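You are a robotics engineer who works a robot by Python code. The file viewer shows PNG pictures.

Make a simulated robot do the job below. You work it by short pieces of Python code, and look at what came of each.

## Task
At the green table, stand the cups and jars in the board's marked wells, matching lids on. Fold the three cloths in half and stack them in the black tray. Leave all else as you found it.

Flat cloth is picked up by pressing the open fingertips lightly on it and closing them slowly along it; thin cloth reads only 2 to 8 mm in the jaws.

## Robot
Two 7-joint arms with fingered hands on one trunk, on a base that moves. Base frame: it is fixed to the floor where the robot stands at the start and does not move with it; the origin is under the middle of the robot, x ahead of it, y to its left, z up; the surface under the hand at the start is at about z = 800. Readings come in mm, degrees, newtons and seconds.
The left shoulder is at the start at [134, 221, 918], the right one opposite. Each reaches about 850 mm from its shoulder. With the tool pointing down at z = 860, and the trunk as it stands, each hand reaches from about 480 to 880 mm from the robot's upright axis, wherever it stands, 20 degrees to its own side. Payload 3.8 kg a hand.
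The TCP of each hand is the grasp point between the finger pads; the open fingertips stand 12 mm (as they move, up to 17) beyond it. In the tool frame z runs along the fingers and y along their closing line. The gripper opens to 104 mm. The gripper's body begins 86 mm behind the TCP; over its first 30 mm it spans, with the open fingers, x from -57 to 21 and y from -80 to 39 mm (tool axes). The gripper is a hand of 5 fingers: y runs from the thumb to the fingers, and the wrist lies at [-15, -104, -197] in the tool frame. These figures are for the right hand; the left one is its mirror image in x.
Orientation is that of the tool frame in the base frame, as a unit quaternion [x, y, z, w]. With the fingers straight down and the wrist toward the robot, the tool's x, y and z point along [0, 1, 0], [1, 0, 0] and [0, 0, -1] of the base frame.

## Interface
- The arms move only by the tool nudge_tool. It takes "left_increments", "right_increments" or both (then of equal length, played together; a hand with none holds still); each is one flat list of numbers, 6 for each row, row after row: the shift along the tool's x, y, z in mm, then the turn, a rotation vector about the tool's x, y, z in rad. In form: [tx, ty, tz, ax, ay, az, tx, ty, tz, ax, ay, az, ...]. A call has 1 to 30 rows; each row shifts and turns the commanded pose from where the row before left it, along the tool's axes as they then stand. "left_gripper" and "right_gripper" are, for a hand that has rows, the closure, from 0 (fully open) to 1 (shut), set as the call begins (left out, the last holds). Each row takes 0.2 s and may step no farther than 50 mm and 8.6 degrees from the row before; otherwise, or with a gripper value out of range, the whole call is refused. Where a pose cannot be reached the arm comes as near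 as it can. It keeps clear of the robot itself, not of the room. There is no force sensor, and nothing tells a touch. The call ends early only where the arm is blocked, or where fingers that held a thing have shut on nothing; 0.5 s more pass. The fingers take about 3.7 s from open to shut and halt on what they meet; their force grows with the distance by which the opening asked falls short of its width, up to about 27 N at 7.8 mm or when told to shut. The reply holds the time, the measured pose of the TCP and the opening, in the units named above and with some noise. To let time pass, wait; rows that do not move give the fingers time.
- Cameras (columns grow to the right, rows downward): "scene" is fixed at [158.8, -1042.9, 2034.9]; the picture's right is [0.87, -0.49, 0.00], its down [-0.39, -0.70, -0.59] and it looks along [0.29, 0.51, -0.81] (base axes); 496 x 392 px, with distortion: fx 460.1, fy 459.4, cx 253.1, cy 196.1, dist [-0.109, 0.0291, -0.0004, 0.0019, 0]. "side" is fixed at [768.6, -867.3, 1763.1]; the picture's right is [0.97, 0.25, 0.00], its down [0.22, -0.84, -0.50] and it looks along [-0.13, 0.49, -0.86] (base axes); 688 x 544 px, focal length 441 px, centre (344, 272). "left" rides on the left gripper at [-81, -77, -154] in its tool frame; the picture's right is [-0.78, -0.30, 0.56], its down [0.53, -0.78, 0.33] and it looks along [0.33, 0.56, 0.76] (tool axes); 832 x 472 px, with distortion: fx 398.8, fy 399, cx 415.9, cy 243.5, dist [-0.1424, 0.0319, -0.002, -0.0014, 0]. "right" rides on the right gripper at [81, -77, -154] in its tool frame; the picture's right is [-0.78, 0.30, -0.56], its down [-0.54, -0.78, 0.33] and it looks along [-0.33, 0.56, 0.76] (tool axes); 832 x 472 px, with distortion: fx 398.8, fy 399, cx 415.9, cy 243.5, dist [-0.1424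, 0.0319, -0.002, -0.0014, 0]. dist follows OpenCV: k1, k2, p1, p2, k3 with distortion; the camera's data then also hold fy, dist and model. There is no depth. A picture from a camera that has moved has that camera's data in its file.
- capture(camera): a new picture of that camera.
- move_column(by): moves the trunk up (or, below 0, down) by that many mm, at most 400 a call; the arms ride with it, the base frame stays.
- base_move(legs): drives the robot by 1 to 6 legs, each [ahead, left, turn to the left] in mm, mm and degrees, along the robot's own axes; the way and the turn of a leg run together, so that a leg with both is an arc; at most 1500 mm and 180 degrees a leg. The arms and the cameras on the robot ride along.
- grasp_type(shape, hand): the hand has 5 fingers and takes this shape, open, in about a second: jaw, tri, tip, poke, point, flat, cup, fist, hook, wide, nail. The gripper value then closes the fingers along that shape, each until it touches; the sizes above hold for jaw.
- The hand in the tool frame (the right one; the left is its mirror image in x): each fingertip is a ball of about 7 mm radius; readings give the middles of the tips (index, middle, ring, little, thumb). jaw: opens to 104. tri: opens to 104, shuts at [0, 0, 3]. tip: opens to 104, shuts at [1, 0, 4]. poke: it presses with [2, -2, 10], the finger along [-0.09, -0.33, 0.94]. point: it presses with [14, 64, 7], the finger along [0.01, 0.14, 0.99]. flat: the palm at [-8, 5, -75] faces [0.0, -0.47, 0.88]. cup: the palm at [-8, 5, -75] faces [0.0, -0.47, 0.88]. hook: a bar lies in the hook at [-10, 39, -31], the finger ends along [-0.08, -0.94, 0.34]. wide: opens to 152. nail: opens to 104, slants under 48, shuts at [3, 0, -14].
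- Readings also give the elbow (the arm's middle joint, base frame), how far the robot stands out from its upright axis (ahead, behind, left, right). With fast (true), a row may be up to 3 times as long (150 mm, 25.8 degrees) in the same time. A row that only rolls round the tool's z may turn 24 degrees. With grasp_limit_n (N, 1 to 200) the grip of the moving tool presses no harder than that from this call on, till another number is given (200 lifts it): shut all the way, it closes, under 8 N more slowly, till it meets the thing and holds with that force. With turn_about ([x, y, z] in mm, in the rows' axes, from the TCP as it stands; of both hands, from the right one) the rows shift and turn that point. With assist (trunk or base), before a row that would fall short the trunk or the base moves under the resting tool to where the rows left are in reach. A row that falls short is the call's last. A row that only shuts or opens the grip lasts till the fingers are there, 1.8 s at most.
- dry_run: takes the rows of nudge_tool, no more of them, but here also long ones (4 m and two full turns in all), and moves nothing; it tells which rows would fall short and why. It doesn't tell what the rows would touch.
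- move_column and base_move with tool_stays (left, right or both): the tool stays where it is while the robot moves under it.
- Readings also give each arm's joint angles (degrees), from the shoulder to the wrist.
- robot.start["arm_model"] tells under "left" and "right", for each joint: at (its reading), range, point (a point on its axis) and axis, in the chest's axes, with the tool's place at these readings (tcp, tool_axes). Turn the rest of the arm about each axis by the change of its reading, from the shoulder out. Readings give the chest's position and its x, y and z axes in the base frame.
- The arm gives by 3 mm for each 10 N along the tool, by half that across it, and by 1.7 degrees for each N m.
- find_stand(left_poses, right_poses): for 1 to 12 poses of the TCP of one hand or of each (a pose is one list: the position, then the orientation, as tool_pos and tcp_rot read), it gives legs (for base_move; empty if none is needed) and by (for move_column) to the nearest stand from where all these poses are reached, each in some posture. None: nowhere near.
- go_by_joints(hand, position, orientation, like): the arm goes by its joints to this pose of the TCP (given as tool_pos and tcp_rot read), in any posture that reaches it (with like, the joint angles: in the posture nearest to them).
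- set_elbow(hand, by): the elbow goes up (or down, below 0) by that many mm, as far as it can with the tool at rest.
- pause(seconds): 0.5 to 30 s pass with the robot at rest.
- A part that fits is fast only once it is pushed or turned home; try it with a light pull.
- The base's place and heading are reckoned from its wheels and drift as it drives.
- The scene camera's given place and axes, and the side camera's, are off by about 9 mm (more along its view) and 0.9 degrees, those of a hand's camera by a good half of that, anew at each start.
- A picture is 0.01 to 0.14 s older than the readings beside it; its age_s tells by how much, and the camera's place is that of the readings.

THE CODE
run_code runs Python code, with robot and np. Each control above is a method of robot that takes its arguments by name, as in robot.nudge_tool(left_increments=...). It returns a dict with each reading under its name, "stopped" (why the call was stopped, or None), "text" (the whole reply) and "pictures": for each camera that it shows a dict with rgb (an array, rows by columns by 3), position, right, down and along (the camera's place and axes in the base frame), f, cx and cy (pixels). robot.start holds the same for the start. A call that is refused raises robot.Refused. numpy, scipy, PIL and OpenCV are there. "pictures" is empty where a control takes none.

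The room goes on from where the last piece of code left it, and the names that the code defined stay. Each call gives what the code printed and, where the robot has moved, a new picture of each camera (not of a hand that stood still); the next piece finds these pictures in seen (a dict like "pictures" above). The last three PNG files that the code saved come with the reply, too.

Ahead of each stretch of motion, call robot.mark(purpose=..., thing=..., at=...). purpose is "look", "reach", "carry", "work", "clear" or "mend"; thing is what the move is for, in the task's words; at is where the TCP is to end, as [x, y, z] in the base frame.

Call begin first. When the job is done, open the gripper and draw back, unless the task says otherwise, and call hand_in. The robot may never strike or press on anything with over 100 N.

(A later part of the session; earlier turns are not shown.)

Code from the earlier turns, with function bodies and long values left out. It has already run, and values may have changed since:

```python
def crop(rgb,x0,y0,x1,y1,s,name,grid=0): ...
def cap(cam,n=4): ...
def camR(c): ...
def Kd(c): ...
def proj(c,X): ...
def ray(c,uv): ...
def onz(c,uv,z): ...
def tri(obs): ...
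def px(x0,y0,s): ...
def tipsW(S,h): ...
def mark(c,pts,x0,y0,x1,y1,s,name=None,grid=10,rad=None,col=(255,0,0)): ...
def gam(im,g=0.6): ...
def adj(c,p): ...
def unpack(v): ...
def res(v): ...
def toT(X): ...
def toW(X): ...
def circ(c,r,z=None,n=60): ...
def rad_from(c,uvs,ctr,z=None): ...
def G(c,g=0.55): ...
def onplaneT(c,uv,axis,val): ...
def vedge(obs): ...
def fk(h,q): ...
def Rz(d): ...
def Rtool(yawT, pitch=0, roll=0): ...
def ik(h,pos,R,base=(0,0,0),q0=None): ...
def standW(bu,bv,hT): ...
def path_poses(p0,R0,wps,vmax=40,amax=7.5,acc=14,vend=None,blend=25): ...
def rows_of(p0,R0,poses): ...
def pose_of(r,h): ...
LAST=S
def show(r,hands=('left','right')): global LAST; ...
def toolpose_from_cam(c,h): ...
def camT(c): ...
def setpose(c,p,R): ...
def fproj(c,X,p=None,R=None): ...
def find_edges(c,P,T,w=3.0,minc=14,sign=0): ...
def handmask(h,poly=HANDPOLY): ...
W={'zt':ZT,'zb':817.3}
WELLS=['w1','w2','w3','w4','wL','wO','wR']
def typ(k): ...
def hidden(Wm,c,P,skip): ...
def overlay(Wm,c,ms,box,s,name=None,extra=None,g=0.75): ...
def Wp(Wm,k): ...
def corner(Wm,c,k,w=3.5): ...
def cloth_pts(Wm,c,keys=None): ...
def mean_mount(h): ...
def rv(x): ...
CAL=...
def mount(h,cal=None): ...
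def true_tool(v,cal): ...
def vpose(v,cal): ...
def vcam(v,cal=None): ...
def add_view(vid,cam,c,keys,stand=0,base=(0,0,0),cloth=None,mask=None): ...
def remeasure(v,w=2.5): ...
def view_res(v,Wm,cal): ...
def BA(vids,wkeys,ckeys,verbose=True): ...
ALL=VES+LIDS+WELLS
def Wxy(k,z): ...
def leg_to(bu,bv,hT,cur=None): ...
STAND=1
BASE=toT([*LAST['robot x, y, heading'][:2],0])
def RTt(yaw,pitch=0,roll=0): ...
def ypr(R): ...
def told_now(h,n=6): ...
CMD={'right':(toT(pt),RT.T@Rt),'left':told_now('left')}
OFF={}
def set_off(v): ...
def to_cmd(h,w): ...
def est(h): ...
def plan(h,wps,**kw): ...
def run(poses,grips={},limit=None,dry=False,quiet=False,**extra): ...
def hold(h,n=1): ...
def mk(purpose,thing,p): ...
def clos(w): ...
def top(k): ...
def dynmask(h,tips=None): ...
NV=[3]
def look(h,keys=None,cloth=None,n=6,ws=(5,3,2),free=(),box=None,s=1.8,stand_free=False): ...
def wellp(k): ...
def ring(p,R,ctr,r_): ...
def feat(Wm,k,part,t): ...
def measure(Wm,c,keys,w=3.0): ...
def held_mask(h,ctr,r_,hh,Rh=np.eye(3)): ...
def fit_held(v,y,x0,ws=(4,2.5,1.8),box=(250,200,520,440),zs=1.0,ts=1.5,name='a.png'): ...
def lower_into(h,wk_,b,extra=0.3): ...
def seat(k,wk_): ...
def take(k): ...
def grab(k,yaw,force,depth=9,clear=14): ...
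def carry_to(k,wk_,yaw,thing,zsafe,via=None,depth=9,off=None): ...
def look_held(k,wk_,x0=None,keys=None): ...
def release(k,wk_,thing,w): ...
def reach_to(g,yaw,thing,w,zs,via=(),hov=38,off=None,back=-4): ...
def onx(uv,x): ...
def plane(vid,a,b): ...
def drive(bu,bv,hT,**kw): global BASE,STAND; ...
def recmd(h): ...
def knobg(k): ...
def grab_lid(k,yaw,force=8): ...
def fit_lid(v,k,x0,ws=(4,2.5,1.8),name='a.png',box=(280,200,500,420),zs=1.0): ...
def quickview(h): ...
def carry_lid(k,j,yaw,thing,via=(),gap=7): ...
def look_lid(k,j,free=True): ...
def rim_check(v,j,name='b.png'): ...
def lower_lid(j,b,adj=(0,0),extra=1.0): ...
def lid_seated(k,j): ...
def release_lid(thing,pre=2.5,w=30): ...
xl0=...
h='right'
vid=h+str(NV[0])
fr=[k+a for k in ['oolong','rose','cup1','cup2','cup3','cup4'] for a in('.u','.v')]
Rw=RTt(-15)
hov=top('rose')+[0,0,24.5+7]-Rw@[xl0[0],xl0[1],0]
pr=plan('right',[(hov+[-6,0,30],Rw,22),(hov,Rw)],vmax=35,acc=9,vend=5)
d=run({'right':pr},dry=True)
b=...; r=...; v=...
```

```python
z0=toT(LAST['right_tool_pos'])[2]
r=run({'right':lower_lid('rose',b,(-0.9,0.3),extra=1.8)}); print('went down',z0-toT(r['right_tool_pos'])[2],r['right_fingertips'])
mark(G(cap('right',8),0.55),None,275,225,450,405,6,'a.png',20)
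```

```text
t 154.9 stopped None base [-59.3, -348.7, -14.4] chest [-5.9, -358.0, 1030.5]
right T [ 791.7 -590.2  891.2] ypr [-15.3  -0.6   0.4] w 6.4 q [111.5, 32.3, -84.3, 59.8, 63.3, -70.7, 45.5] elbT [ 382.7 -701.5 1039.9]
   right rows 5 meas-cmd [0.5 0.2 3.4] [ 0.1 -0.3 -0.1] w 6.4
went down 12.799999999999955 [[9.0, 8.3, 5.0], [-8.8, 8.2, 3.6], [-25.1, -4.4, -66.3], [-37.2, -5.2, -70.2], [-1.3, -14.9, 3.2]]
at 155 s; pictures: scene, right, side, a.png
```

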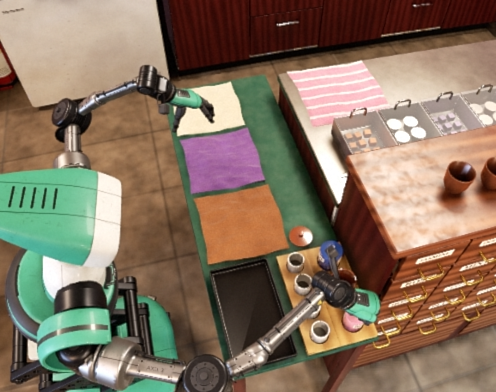

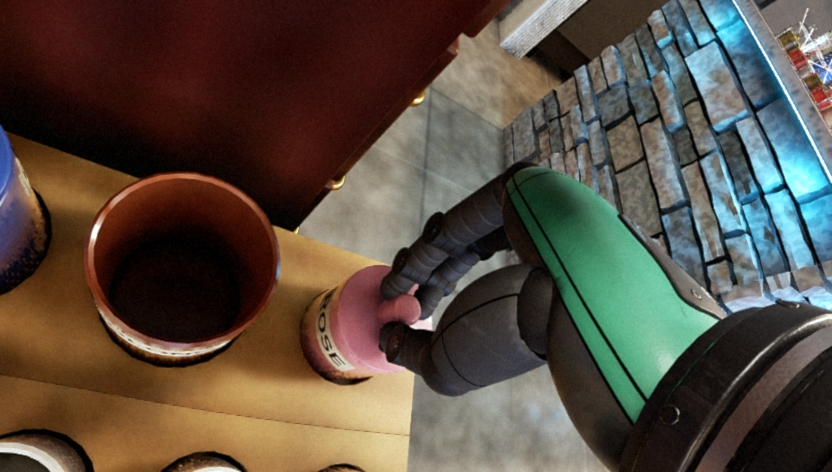

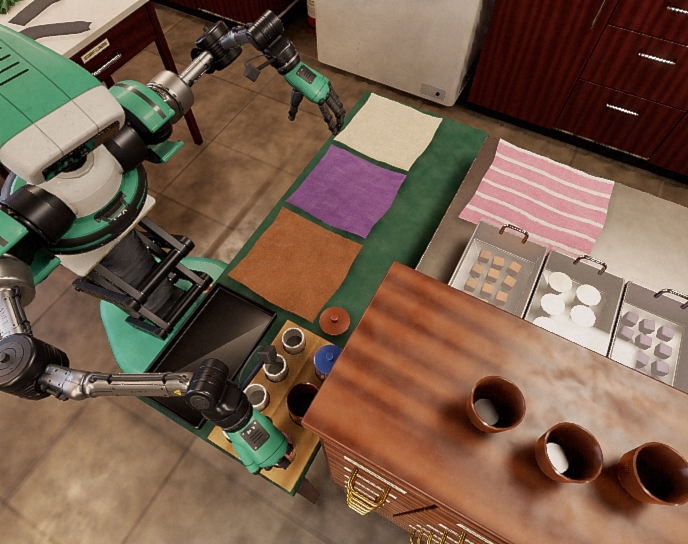

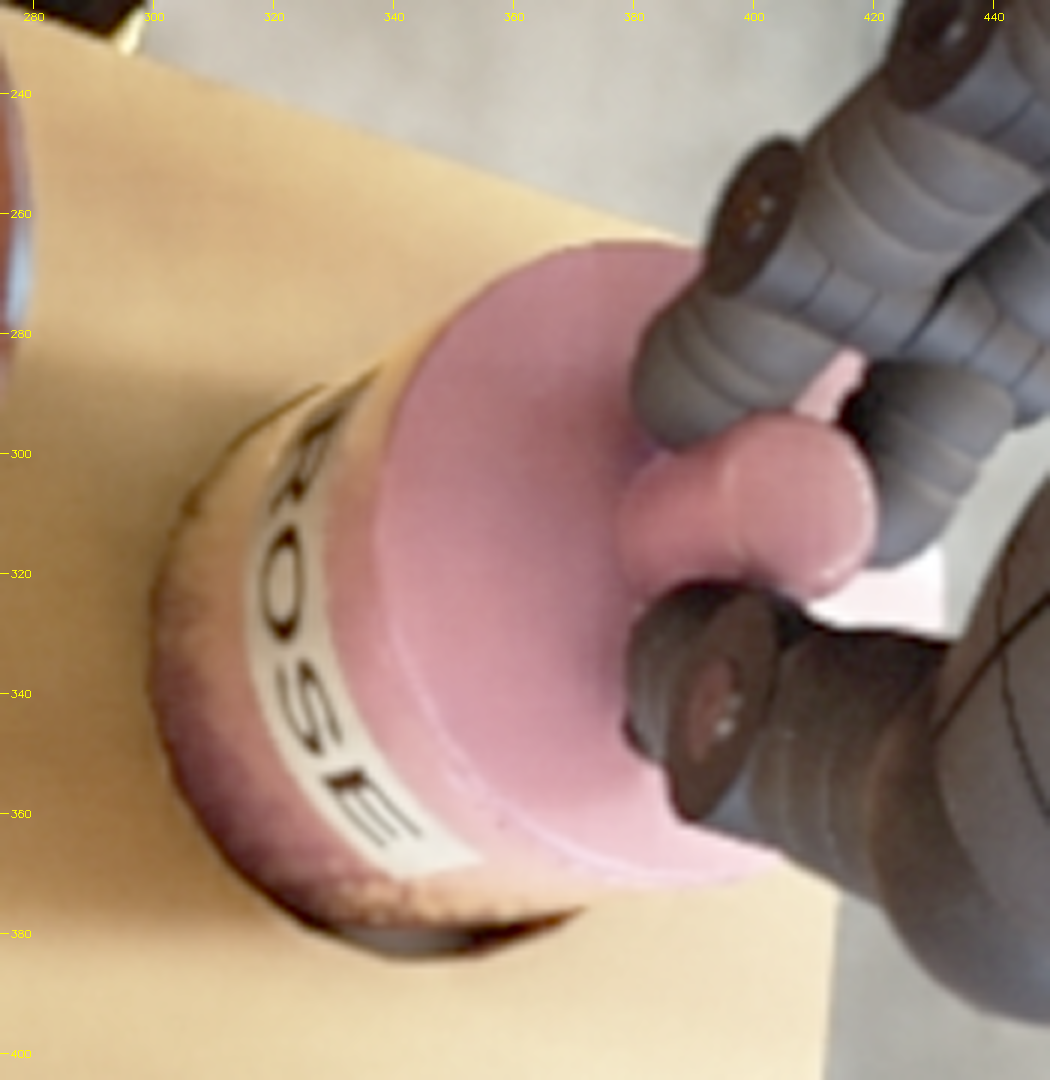

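```python
lid_seated('kpink','rose'); ALL.remove('rose')
OFF_BOARD=(np.array([0.9,-5.2,-1.8]),rv([0.0,0.35,0.1])); OFF_ROW=(np.array([1.0,-3.5,-2.5]),rv([-0.1,0.3,0.2]))
release_lid('pink lid of the ROSE jar',pre=2.0)
r=reach_to(knobg('korange'),8,'brown lid of the OOLONG jar',None,938,via=[(755,-420,-2)],hov=36)
v=look('right',keys=['korange','bd','cup1'],box=(0,100,620,472),s=2.2)
```

```text
t 156.2 stopped None base [-59.3, -348.7, -14.4] chest [-5.8, -358.1, 1030.4]
   right rows 4 meas-cmd [0.  0.1 1.8] [ 0.1 -0.2 -0.1] w 29.5
14 rows; [('every row is in reach', '')]
t 159.4 stopped None base [-59.3, -348.7, -14.4] chest [-5.8, -358.0, 1030.9]
right T [ 738.4 -289.5  865.5] ypr [ 7.6 -0.2 -0.2] w 30.0 q [110.5, 3.9, -86.8, 56.7, 63.3, -68.8, 49.3] elbT [ 414.5 -560.2 1037.1]
   right rows 14 meas-cmd [0.2 0.3 1.5] [-0.2  0.1 -0.2] w 30.0
right28 59 med px 0.21 1 | 
[('korange', 'rim', 31), ('cup1', 'top', 9), ('cup1', 'in', 11), ('bd', 'L', 6)] ['orFR'] e [0.05, -0.18, 0.09, -0.16, 0.16, 0.4]
right true [ 737.8 -292.9  862.7] [ 8.3  0.2 -0.3] off [-0.4 -3.  -1.3] [-0.43, 0.5, 0.47]
at 159 s; pictures: scene, right, side, a.png
```

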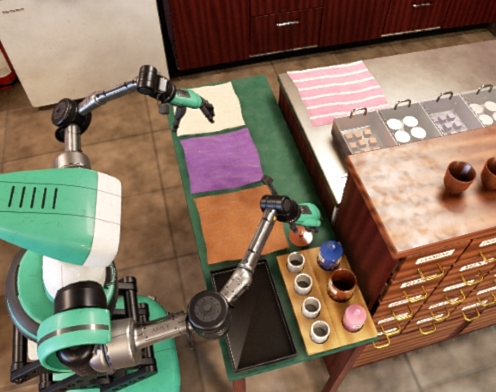

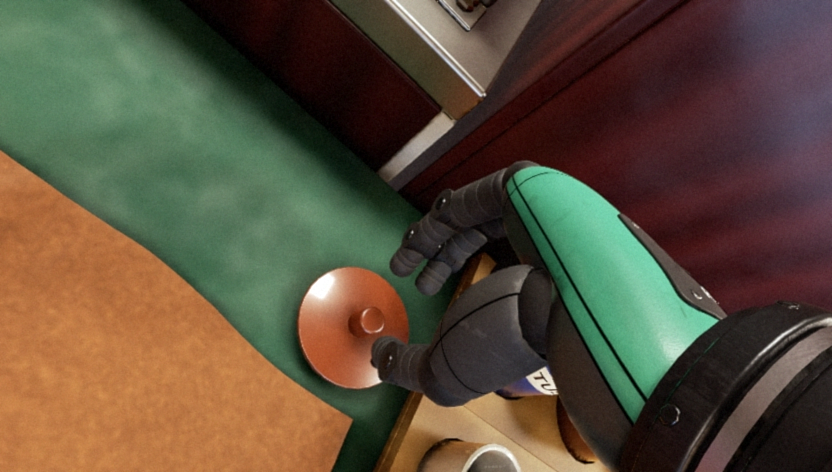

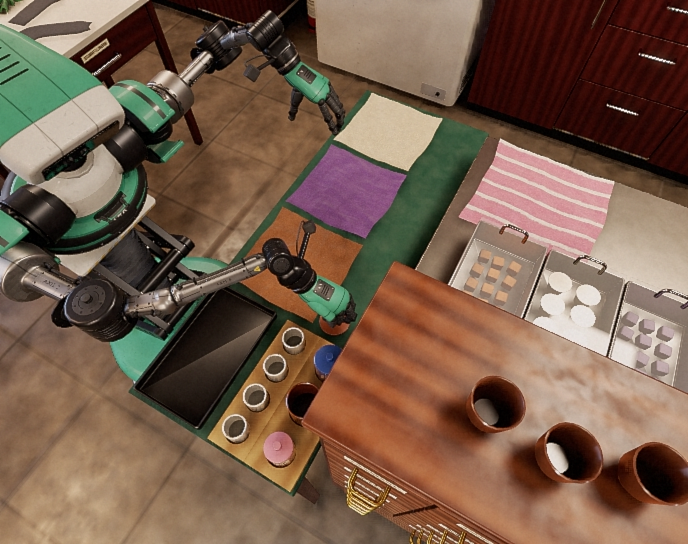

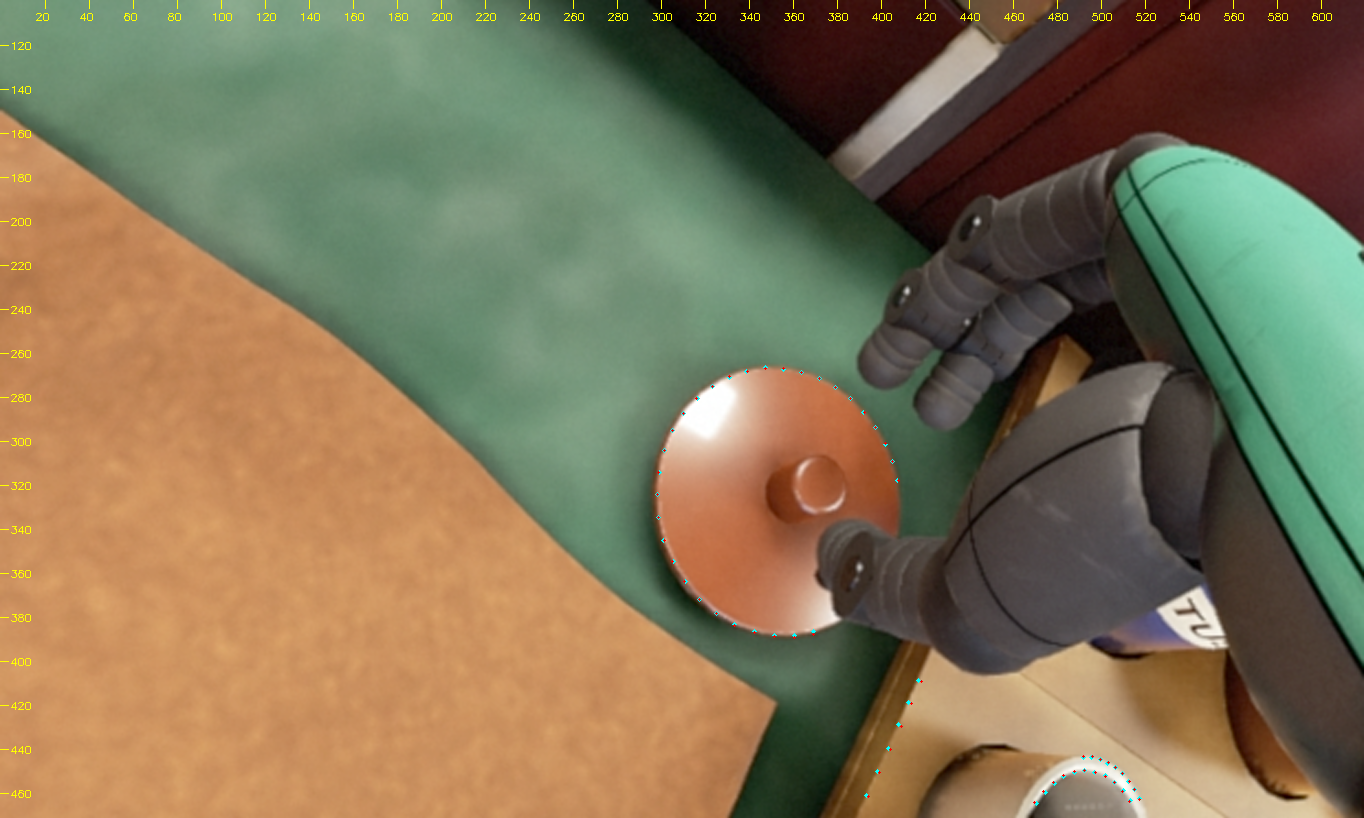

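```python
r=grab_lid('korange',8)
if 3<r['right_width']<14:
    v=quickview('right'); xl0,_=fit_lid(v,'korange',[0,1,16.3,0,0],name=None); xl0=np.array([0,0.5,16.8,0,0])
    r=carry_lid('korange','oolong',-10,'brown lid of the OOLONG jar',via=[(742,-332,950,3)],gap=8)
    if r: v,x,b=look_lid('korange','oolong'); rim_check(v,'oolong','c.png')
```

```text
t 161.1 stopped None base [-59.3, -348.7, -14.4] chest [-6.0, -358.0, 1030.9]
   right rows 6 meas-cmd [0.2 0.  1.9] [0.1 0.2 0.1] w 30.0
t 163.1 stopped None base [-59.3, -348.7, -14.4] chest [-6.3, -358.1, 1031.2]
right T [ 738.4 -290.5  830.7] ypr [ 7.5 -0.6  0.4] w 0.8 q [107.0, 4.8, -87.8, 58.1, 60.3, -65.9, 51.5] elbT [ 414.7 -565.2 1018.1]
   right rows 1 meas-cmd [-0.1  0.   3.9] [ 0.  -0.1  0. ] w 0.8
[[10.0, 8.6, 5.4], [-9.2, 7.4, 4.5], [-24.8, -7.7, -60.9], [-35.6, -7.4, -67.2], [-0.1, -12.2, 4.1]]
at 163 s; pictures: scene, right, side
```

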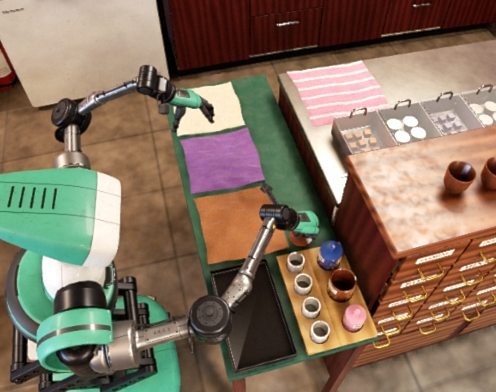

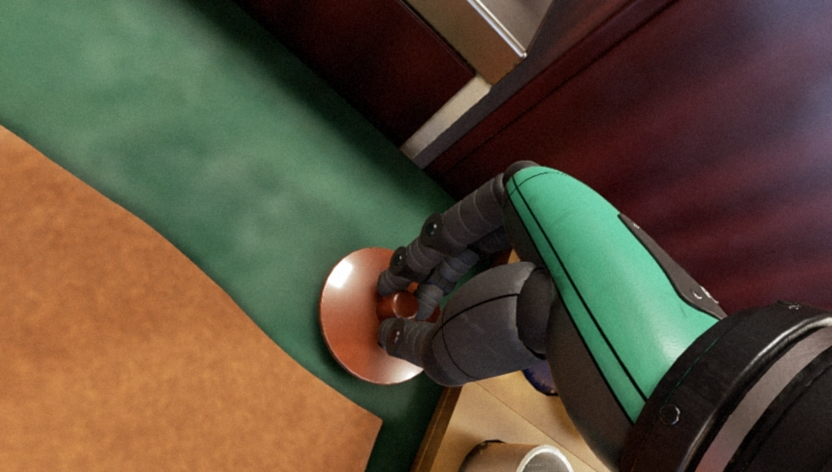

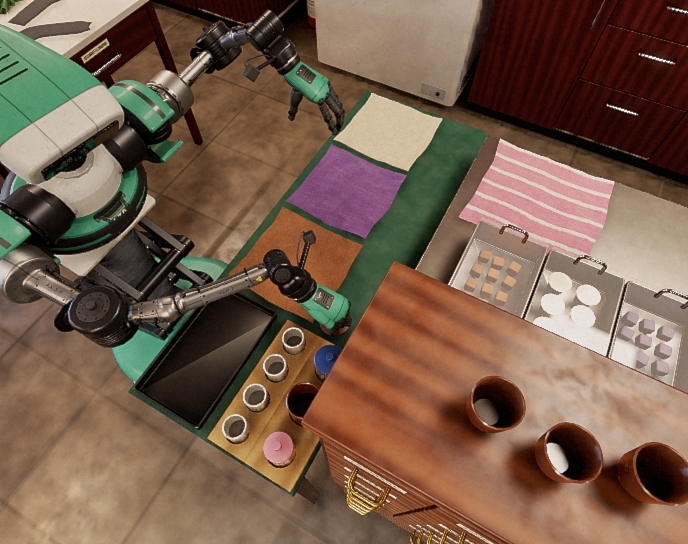

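```python
v=quickview('right'); xl,_=fit_lid(v,'korange',[0,1,17.5,0,0],name='a.png'); print(LAST['text'][:900])
```

```text
lid [0.06, 3.08, 19.29, 0.11, -0.64] [('far', 12), ('near', 40), ('knob', 13)] res 0.21 rim top [ 741.3 -292.9  806.3] plug [ 741.4 -292.9  801.3] lean [-0.3  0.3]
clock: 163.1
left_tool_pos: [480.7, -69.0, 1015.8]
left_tcp_rot: [0.754, 0.657, 0.002, 0.002]
left_width: 103.7
left_shape: jaw
left_fingertips: [[-6.9, 57.4, 2.9], [11.5, 59.3, 3.6], [28.8, 60.0, -0.3], [42.8, 56.7, -18.1], [0.4, -59.5, 2.0]]
left_joint angles: [99.6, 95.8, -47.0, 118.7, 88.9, -88.2, 30.1]
left_elbow: [155.0, 130.9, 1040.0]
right_tool_pos: [642.2, -466.1, 830.7]
right_tcp_rot: [0.749, 0.663, 0.006, 0.002]
right_width: 0.8
right_shape: tri
right_fingertips: [[10.0, 8.6, 5.4], [-9.2, 7.4, 4.5], [-24.8, -7.7, -60.9], [-35.6, -7.4, -67.2], [-0.1, -12.2, 4.1]]
right_joint angles: [107.0, 4.8, -87.8, 58.1, 60.3, -65.9, 51.5]
right_elbow: [260.0, -651.0, 1018.1]
right joints allow a turn about the tool's z of: [40.0, -60.0]
trunk travel left (down, up): [-114.0, 342.0]
robot x, y, heading: [-59.3, -348.7, -14.4]
stands out: [760.0, 370.0, 580.0, 360.0]
chest position: [-6.3, -
at 163 s; pictures: a.png
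```

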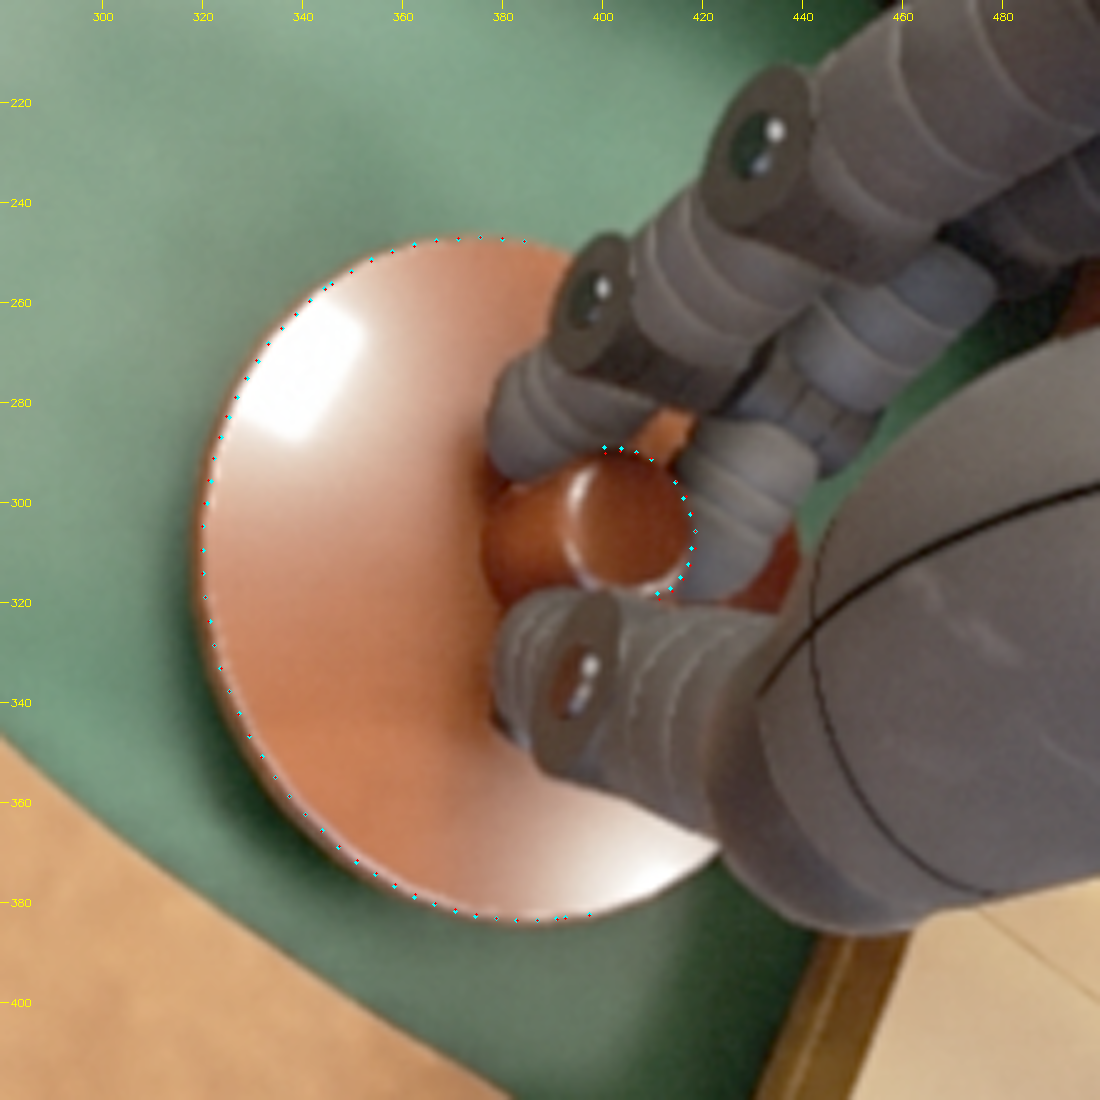

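```python
p,R=est('right'); mk('carry','brown lid of the OOLONG jar',top('oolong')+[0,0,20])
r=run({'right':plan('right',[(p+[0,0,45],R)],vmax=20,acc=5,vend=12)}); print(r['right_fingertips'])
v=quickview('right'); xl,_=fit_lid(v,'korange',xl,name='a.png')
```

```text
t 164.6 stopped None base [-59.3, -348.7, -14.4] chest [-5.6, -358.2, 1031.0]
right T [ 738.4 -290.7  873.9] ypr [ 7.6 -0.4  0.4] w 1.6 q [111.1, 4.3, -86.3, 57.0, 63.8, -69.1, 49.1] elbT [ 414.1 -563.3 1040. ]
   right rows 5 meas-cmd [-0.1 -0.2  2.1] [0.1 0.2 0.1] w 1.6
[[9.9, 10.4, 4.9], [-9.1, 5.2, 2.5], [-25.0, -4.7, -65.2], [-37.1, -7.0, -70.1], [0.3, -12.5, 2.9]]
lid [-0.3, 3.49, 19.26, 2.05, -1.21] [('far', 13), ('near', 40), ('knob', 14)] res 0.16 rim top [ 741.7 -293.2  851.3] plug [ 741.5 -293.3  846.3] lean [1.8 1.2]
at 165 s; pictures: scene, right, side, a.png
```

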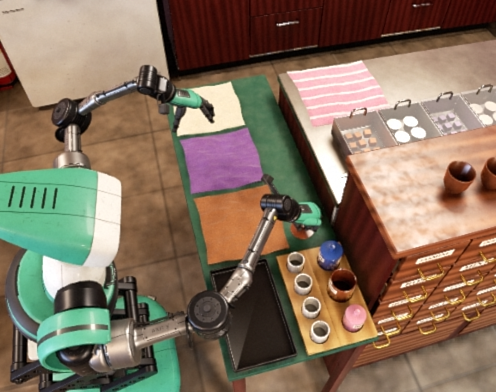

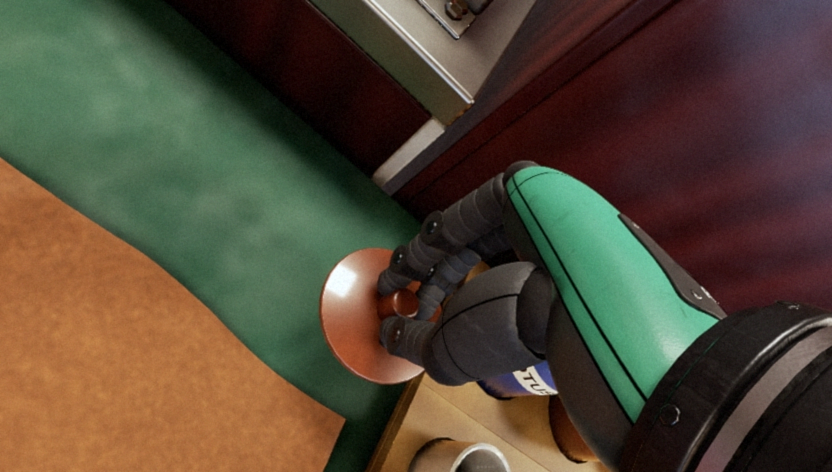

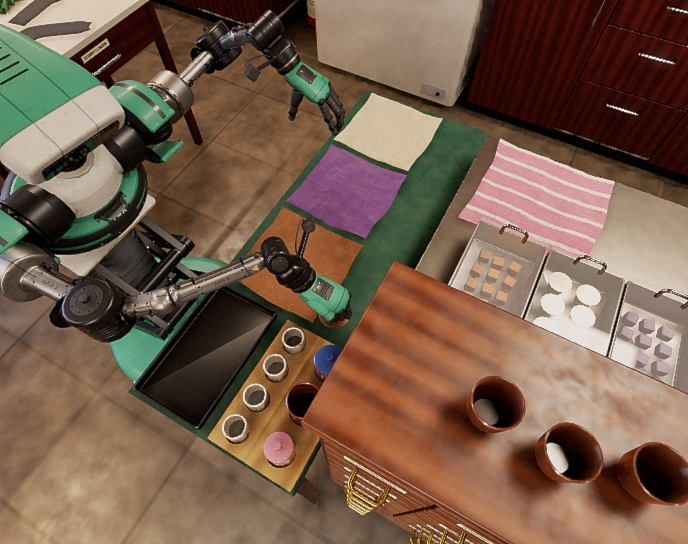

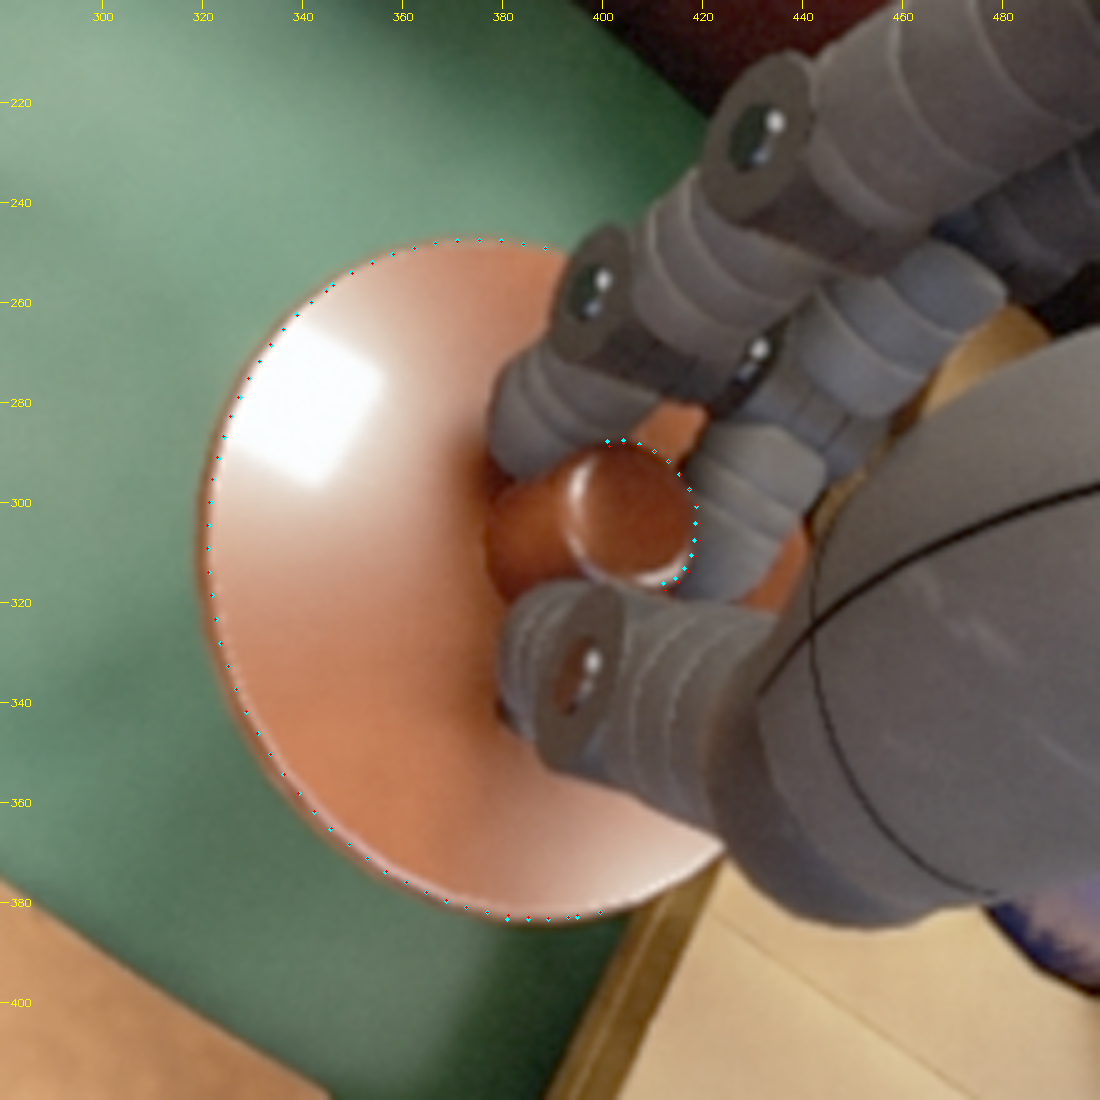

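```python
xl0=np.array([0,2.3,18.,1,-0.5]); p,R=est('right'); Rw=RTt(-10); hov=top('oolong')+[0,0,25.5+7]-Rw@[xl0[0],xl0[1],0]
first=to_cmd('right',(np.array([742,-318,950.]),RTt(5),45)); OFF['right']=OFF_BOARD
pr=path_poses(*CMD['right'],[first,to_cmd('right',(np.r_[hov[0]-4,hov[1]+6,946],Rw,18)),to_cmd('right',(hov,Rw))],vmax=30,acc=7,vend=5)
d=run({'right':pr},dry=True)
if 'every row is in reach' in d:
    r=run({'right':pr}); print(r['right_fingertips']); ALL.remove('korange'); W['korange.u'],W['korange.v']=2000.,0.
    v,x,b=look_lid('korange','oolong'); rim_check(v,'oolong','c.png')
```

```text
14 rows; [('every row is in reach', '')]
t 167.8 stopped None base [-59.3, -348.7, -14.4] chest [-5.4, -358.4, 1029.9]
right T [ 788.  -492.2  919.7] ypr [-9.9 -0.4 -0.2] w 1.3 q [114.8, 21.8, -84.6, 56.9, 64.4, -74.1, 46.7] elbT [ 401.  -651.4 1057. ]
   right rows 14 meas-cmd [ 0.4 -0.   1.7] [-0.3  0.   0.2] w 1.3
[[10.3, 10.0, 6.6], [-8.5, 7.3, 3.7], [-25.0, -4.7, -65.2], [-37.1, -7.0, -70.1], [0.8, -12.6, 4.2]]
right31 85 med px 0.12 0 | 
[('cup2', 'top', 5), ('cup2', 'in', 9), ('cup1', 'top', 9), ('cup1', 'in', 18), ('w3', 'top', 8), ('bd', 'F', 8), ('bd', 'L', 21), ('bd', 'R', 7)]
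right true [ 789.3 -496.8  916.4] [-9.7 -0.2 -0.4] off [ 1.6 -4.7 -1.6] [-0.47, 0.27, 0.36]
lid [1.65, 2.16, 17.7, 2.14, -2.82] [('far', 13), ('near', 38), ('knob', 14)] res 0.28 rim top [ 791.7 -495.7  898.7] plug [ 791.5 -496.   893.7] lean [2.5 2.9]
jar top - plug [ -0.7  -1.8 -10. ]
at 168 s; pictures: scene, right, side, b.png, a.png, c.png
```

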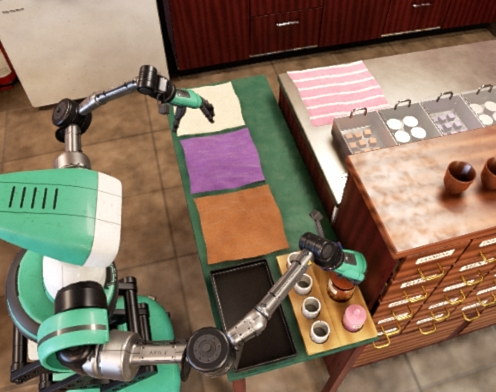

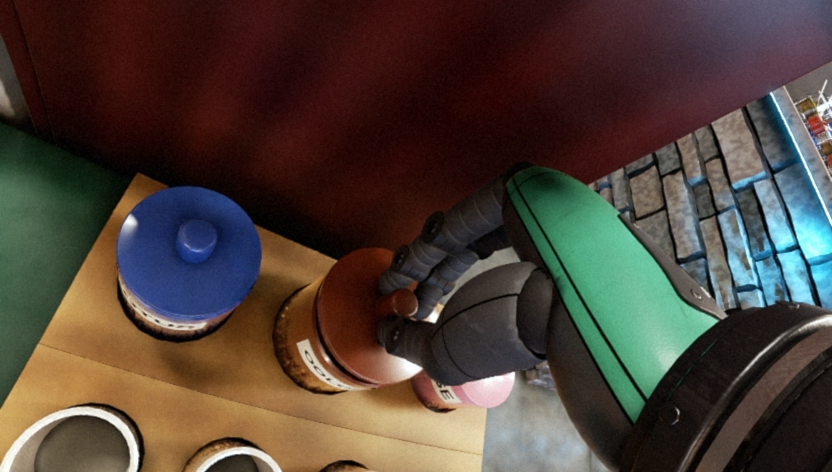

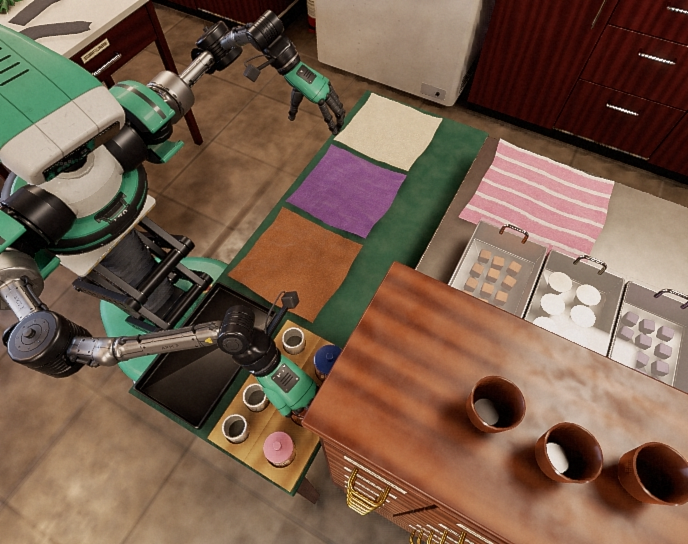

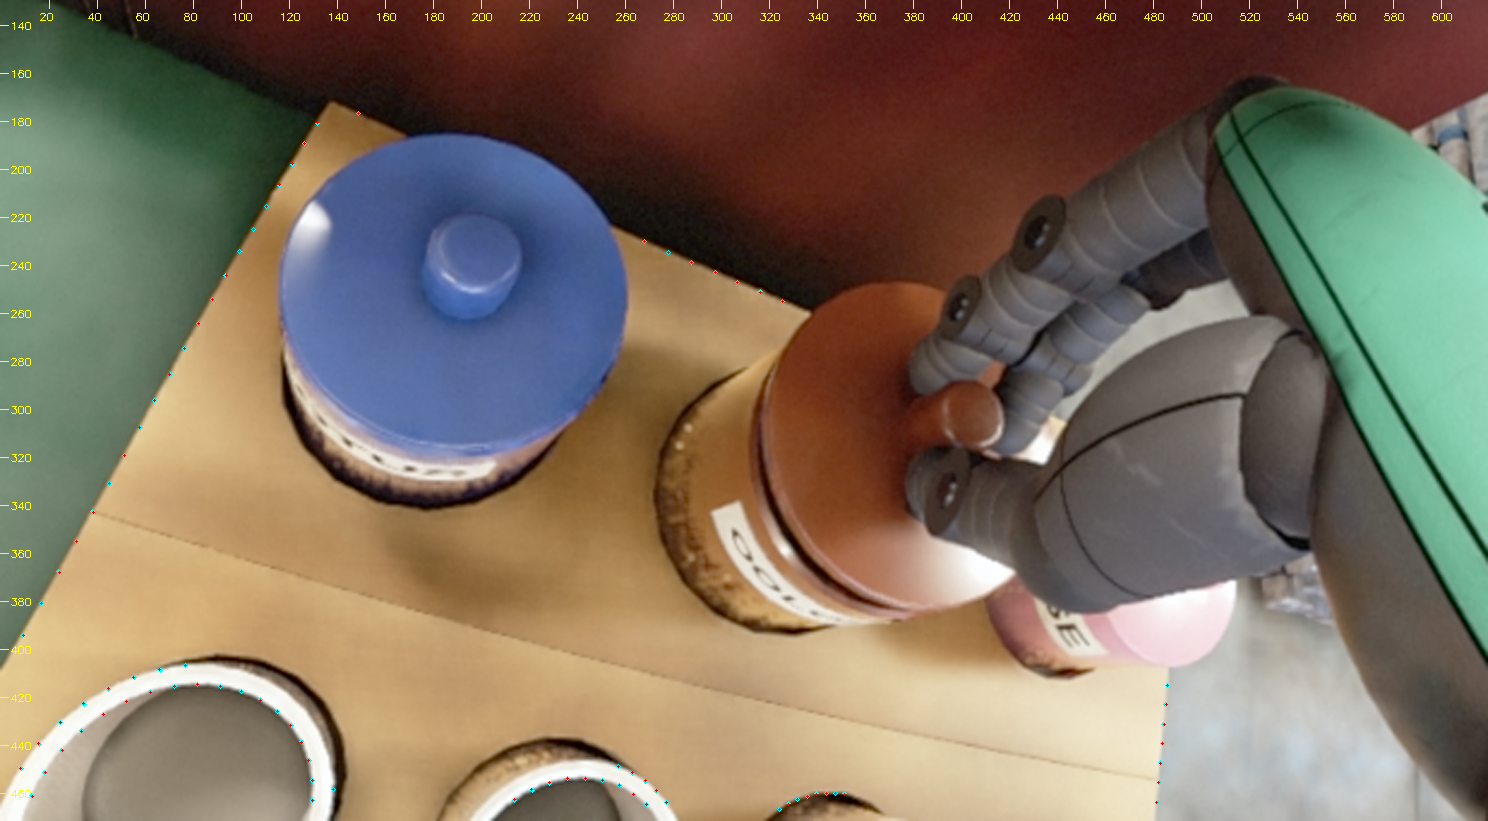

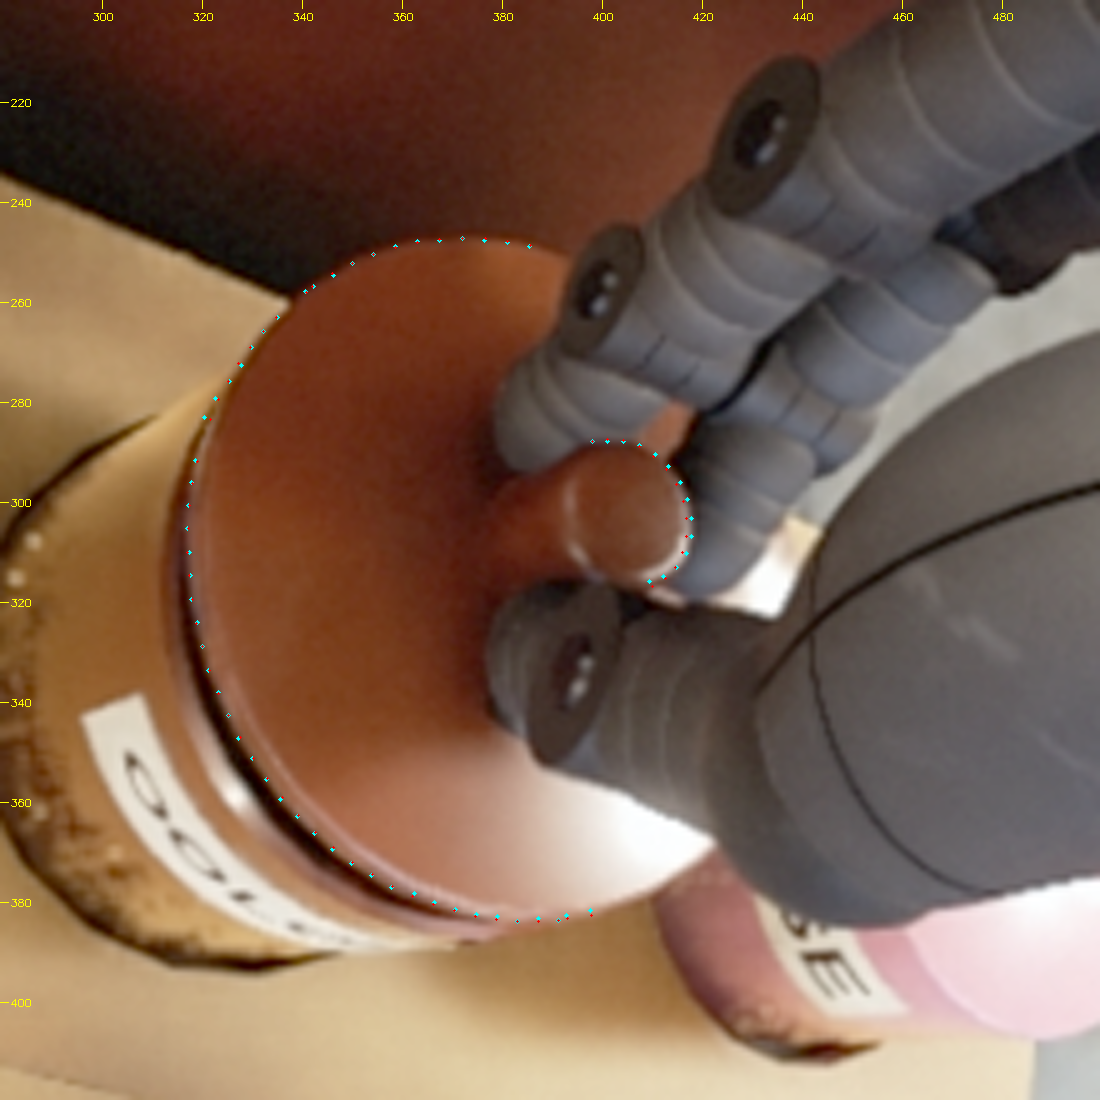

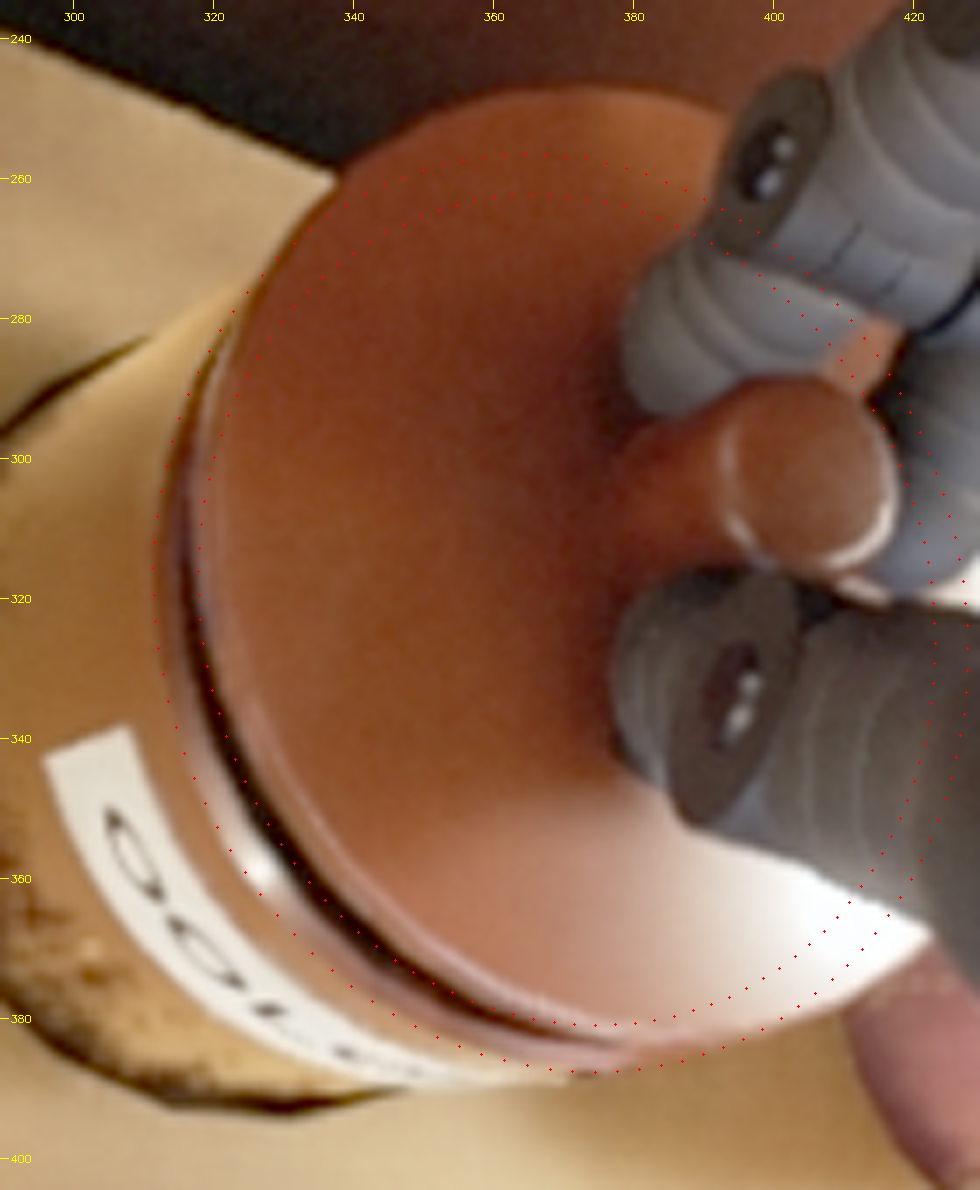

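```python
c=vcam(v); c2=dict(c); del c2['mask']
def arc(k,part,t0,t1,w,sign,n=24):
    dv=c['position'][:2]-[W[k+'.u'],W[k+'.v']]; t=np.arctan2(dv[1],dv[0])+np.linspace(t0,t1,n); e,nn,ok=find_edges(setpose(c2,*vpose(v,CAL)),feat(W,k,part,t),-np.c_[-np.sin(t),np.cos(t),0*t],w,sign=sign,minc=7); return (k,part,t[ok],e[ok],nn[ok])
base_ms=list(v['ms'])
for w_ in (3,2):
    v['ms']=base_ms+[arc('wO','top',-1.2,1.0,w_,1),arc('wL','top',-0.8,0.8,w_,1),arc('kblue','rim',1.3,5.0,w_,0,30),arc('oolong','in',-0.35,0.95,w_+0.5,1)]
    BA([v['id']],['oolong.u','oolong.v','kblue.u','kblue.v'],['e.'+v['id']])
print([W[k] for k in ['oolong.u','oolong.v','kblue.u','kblue.v']]); set_off(v)
overlay(W,vcam(v),v['ms'],(100,170,440,420),4,'b.png',g=0.6)
x,b=fit_lid(v,'korange',xl0,name=None); print(top('oolong')-b)
```

```text
right31 187 med px 0.21 0 | 
right31 187 med px 0.20 0 | 
[np.float64(789.6767394255611), np.float64(-497.15569589679404), np.float64(791.874641335436), np.float64(-399.3561051574755)]
right true [ 789.2 -497.   916.6] [-9.8 -0.2 -0.4] off [ 1.6 -4.9 -1.4] [-0.41, 0.25, 0.31]
lid [1.65, 2.16, 17.7, 2.14, -2.82] [('far', 13), ('near', 38), ('knob', 14)] res 0.28 rim top [ 791.7 -495.9  898.9] plug [ 791.4 -496.1  893.9] lean [2.5 2.8]
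[ -1.8  -1.  -10.2]
at 168 s; pictures: b.png
```

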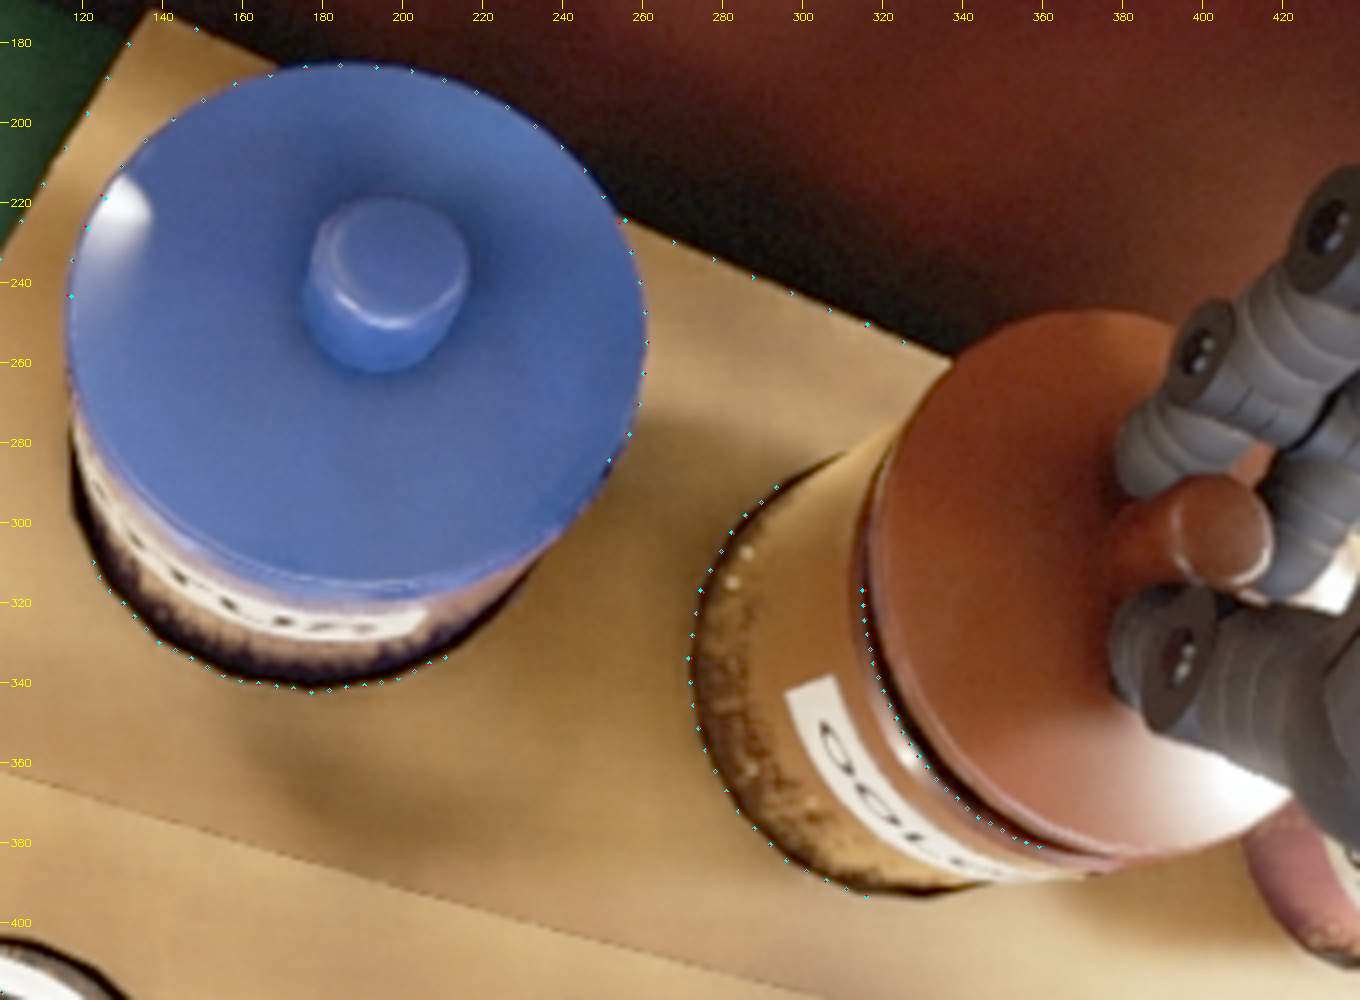

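```python
z0=toT(LAST['right_tool_pos'])[2]
r=run({'right':lower_lid('oolong',b,(0.5,-0.3),extra=2.0)}); print('went down',z0-toT(r['right_tool_pos'])[2],r['right_fingertips'])
mark(G(cap('right',8),0.55),None,265,225,450,405,6,'a.png',20)
```

```text
t 169.0 stopped None base [-59.3, -348.7, -14.4] chest [-5.8, -358.3, 1030.0]
right T [ 787.3 -493.4  907.2] ypr [-9.9 -0.5 -0.1] w 1.3 q [113.5, 22.7, -84.8, 58.4, 63.5, -73.2, 47.7] elbT [ 400.7 -655.3 1050. ]
   right rows 5 meas-cmd [0.9 0.1 3.7] [-0.1 -0.1  0.2] w 1.3
went down 12.5 [[9.8, 10.3, 4.9], [-8.5, 7.3, 3.7], [-25.0, -4.7, -65.2], [-37.1, -7.0, -70.1], [0.4, -12.7, 3.9]]
at 169 s; pictures: scene, right, side, a.png
```

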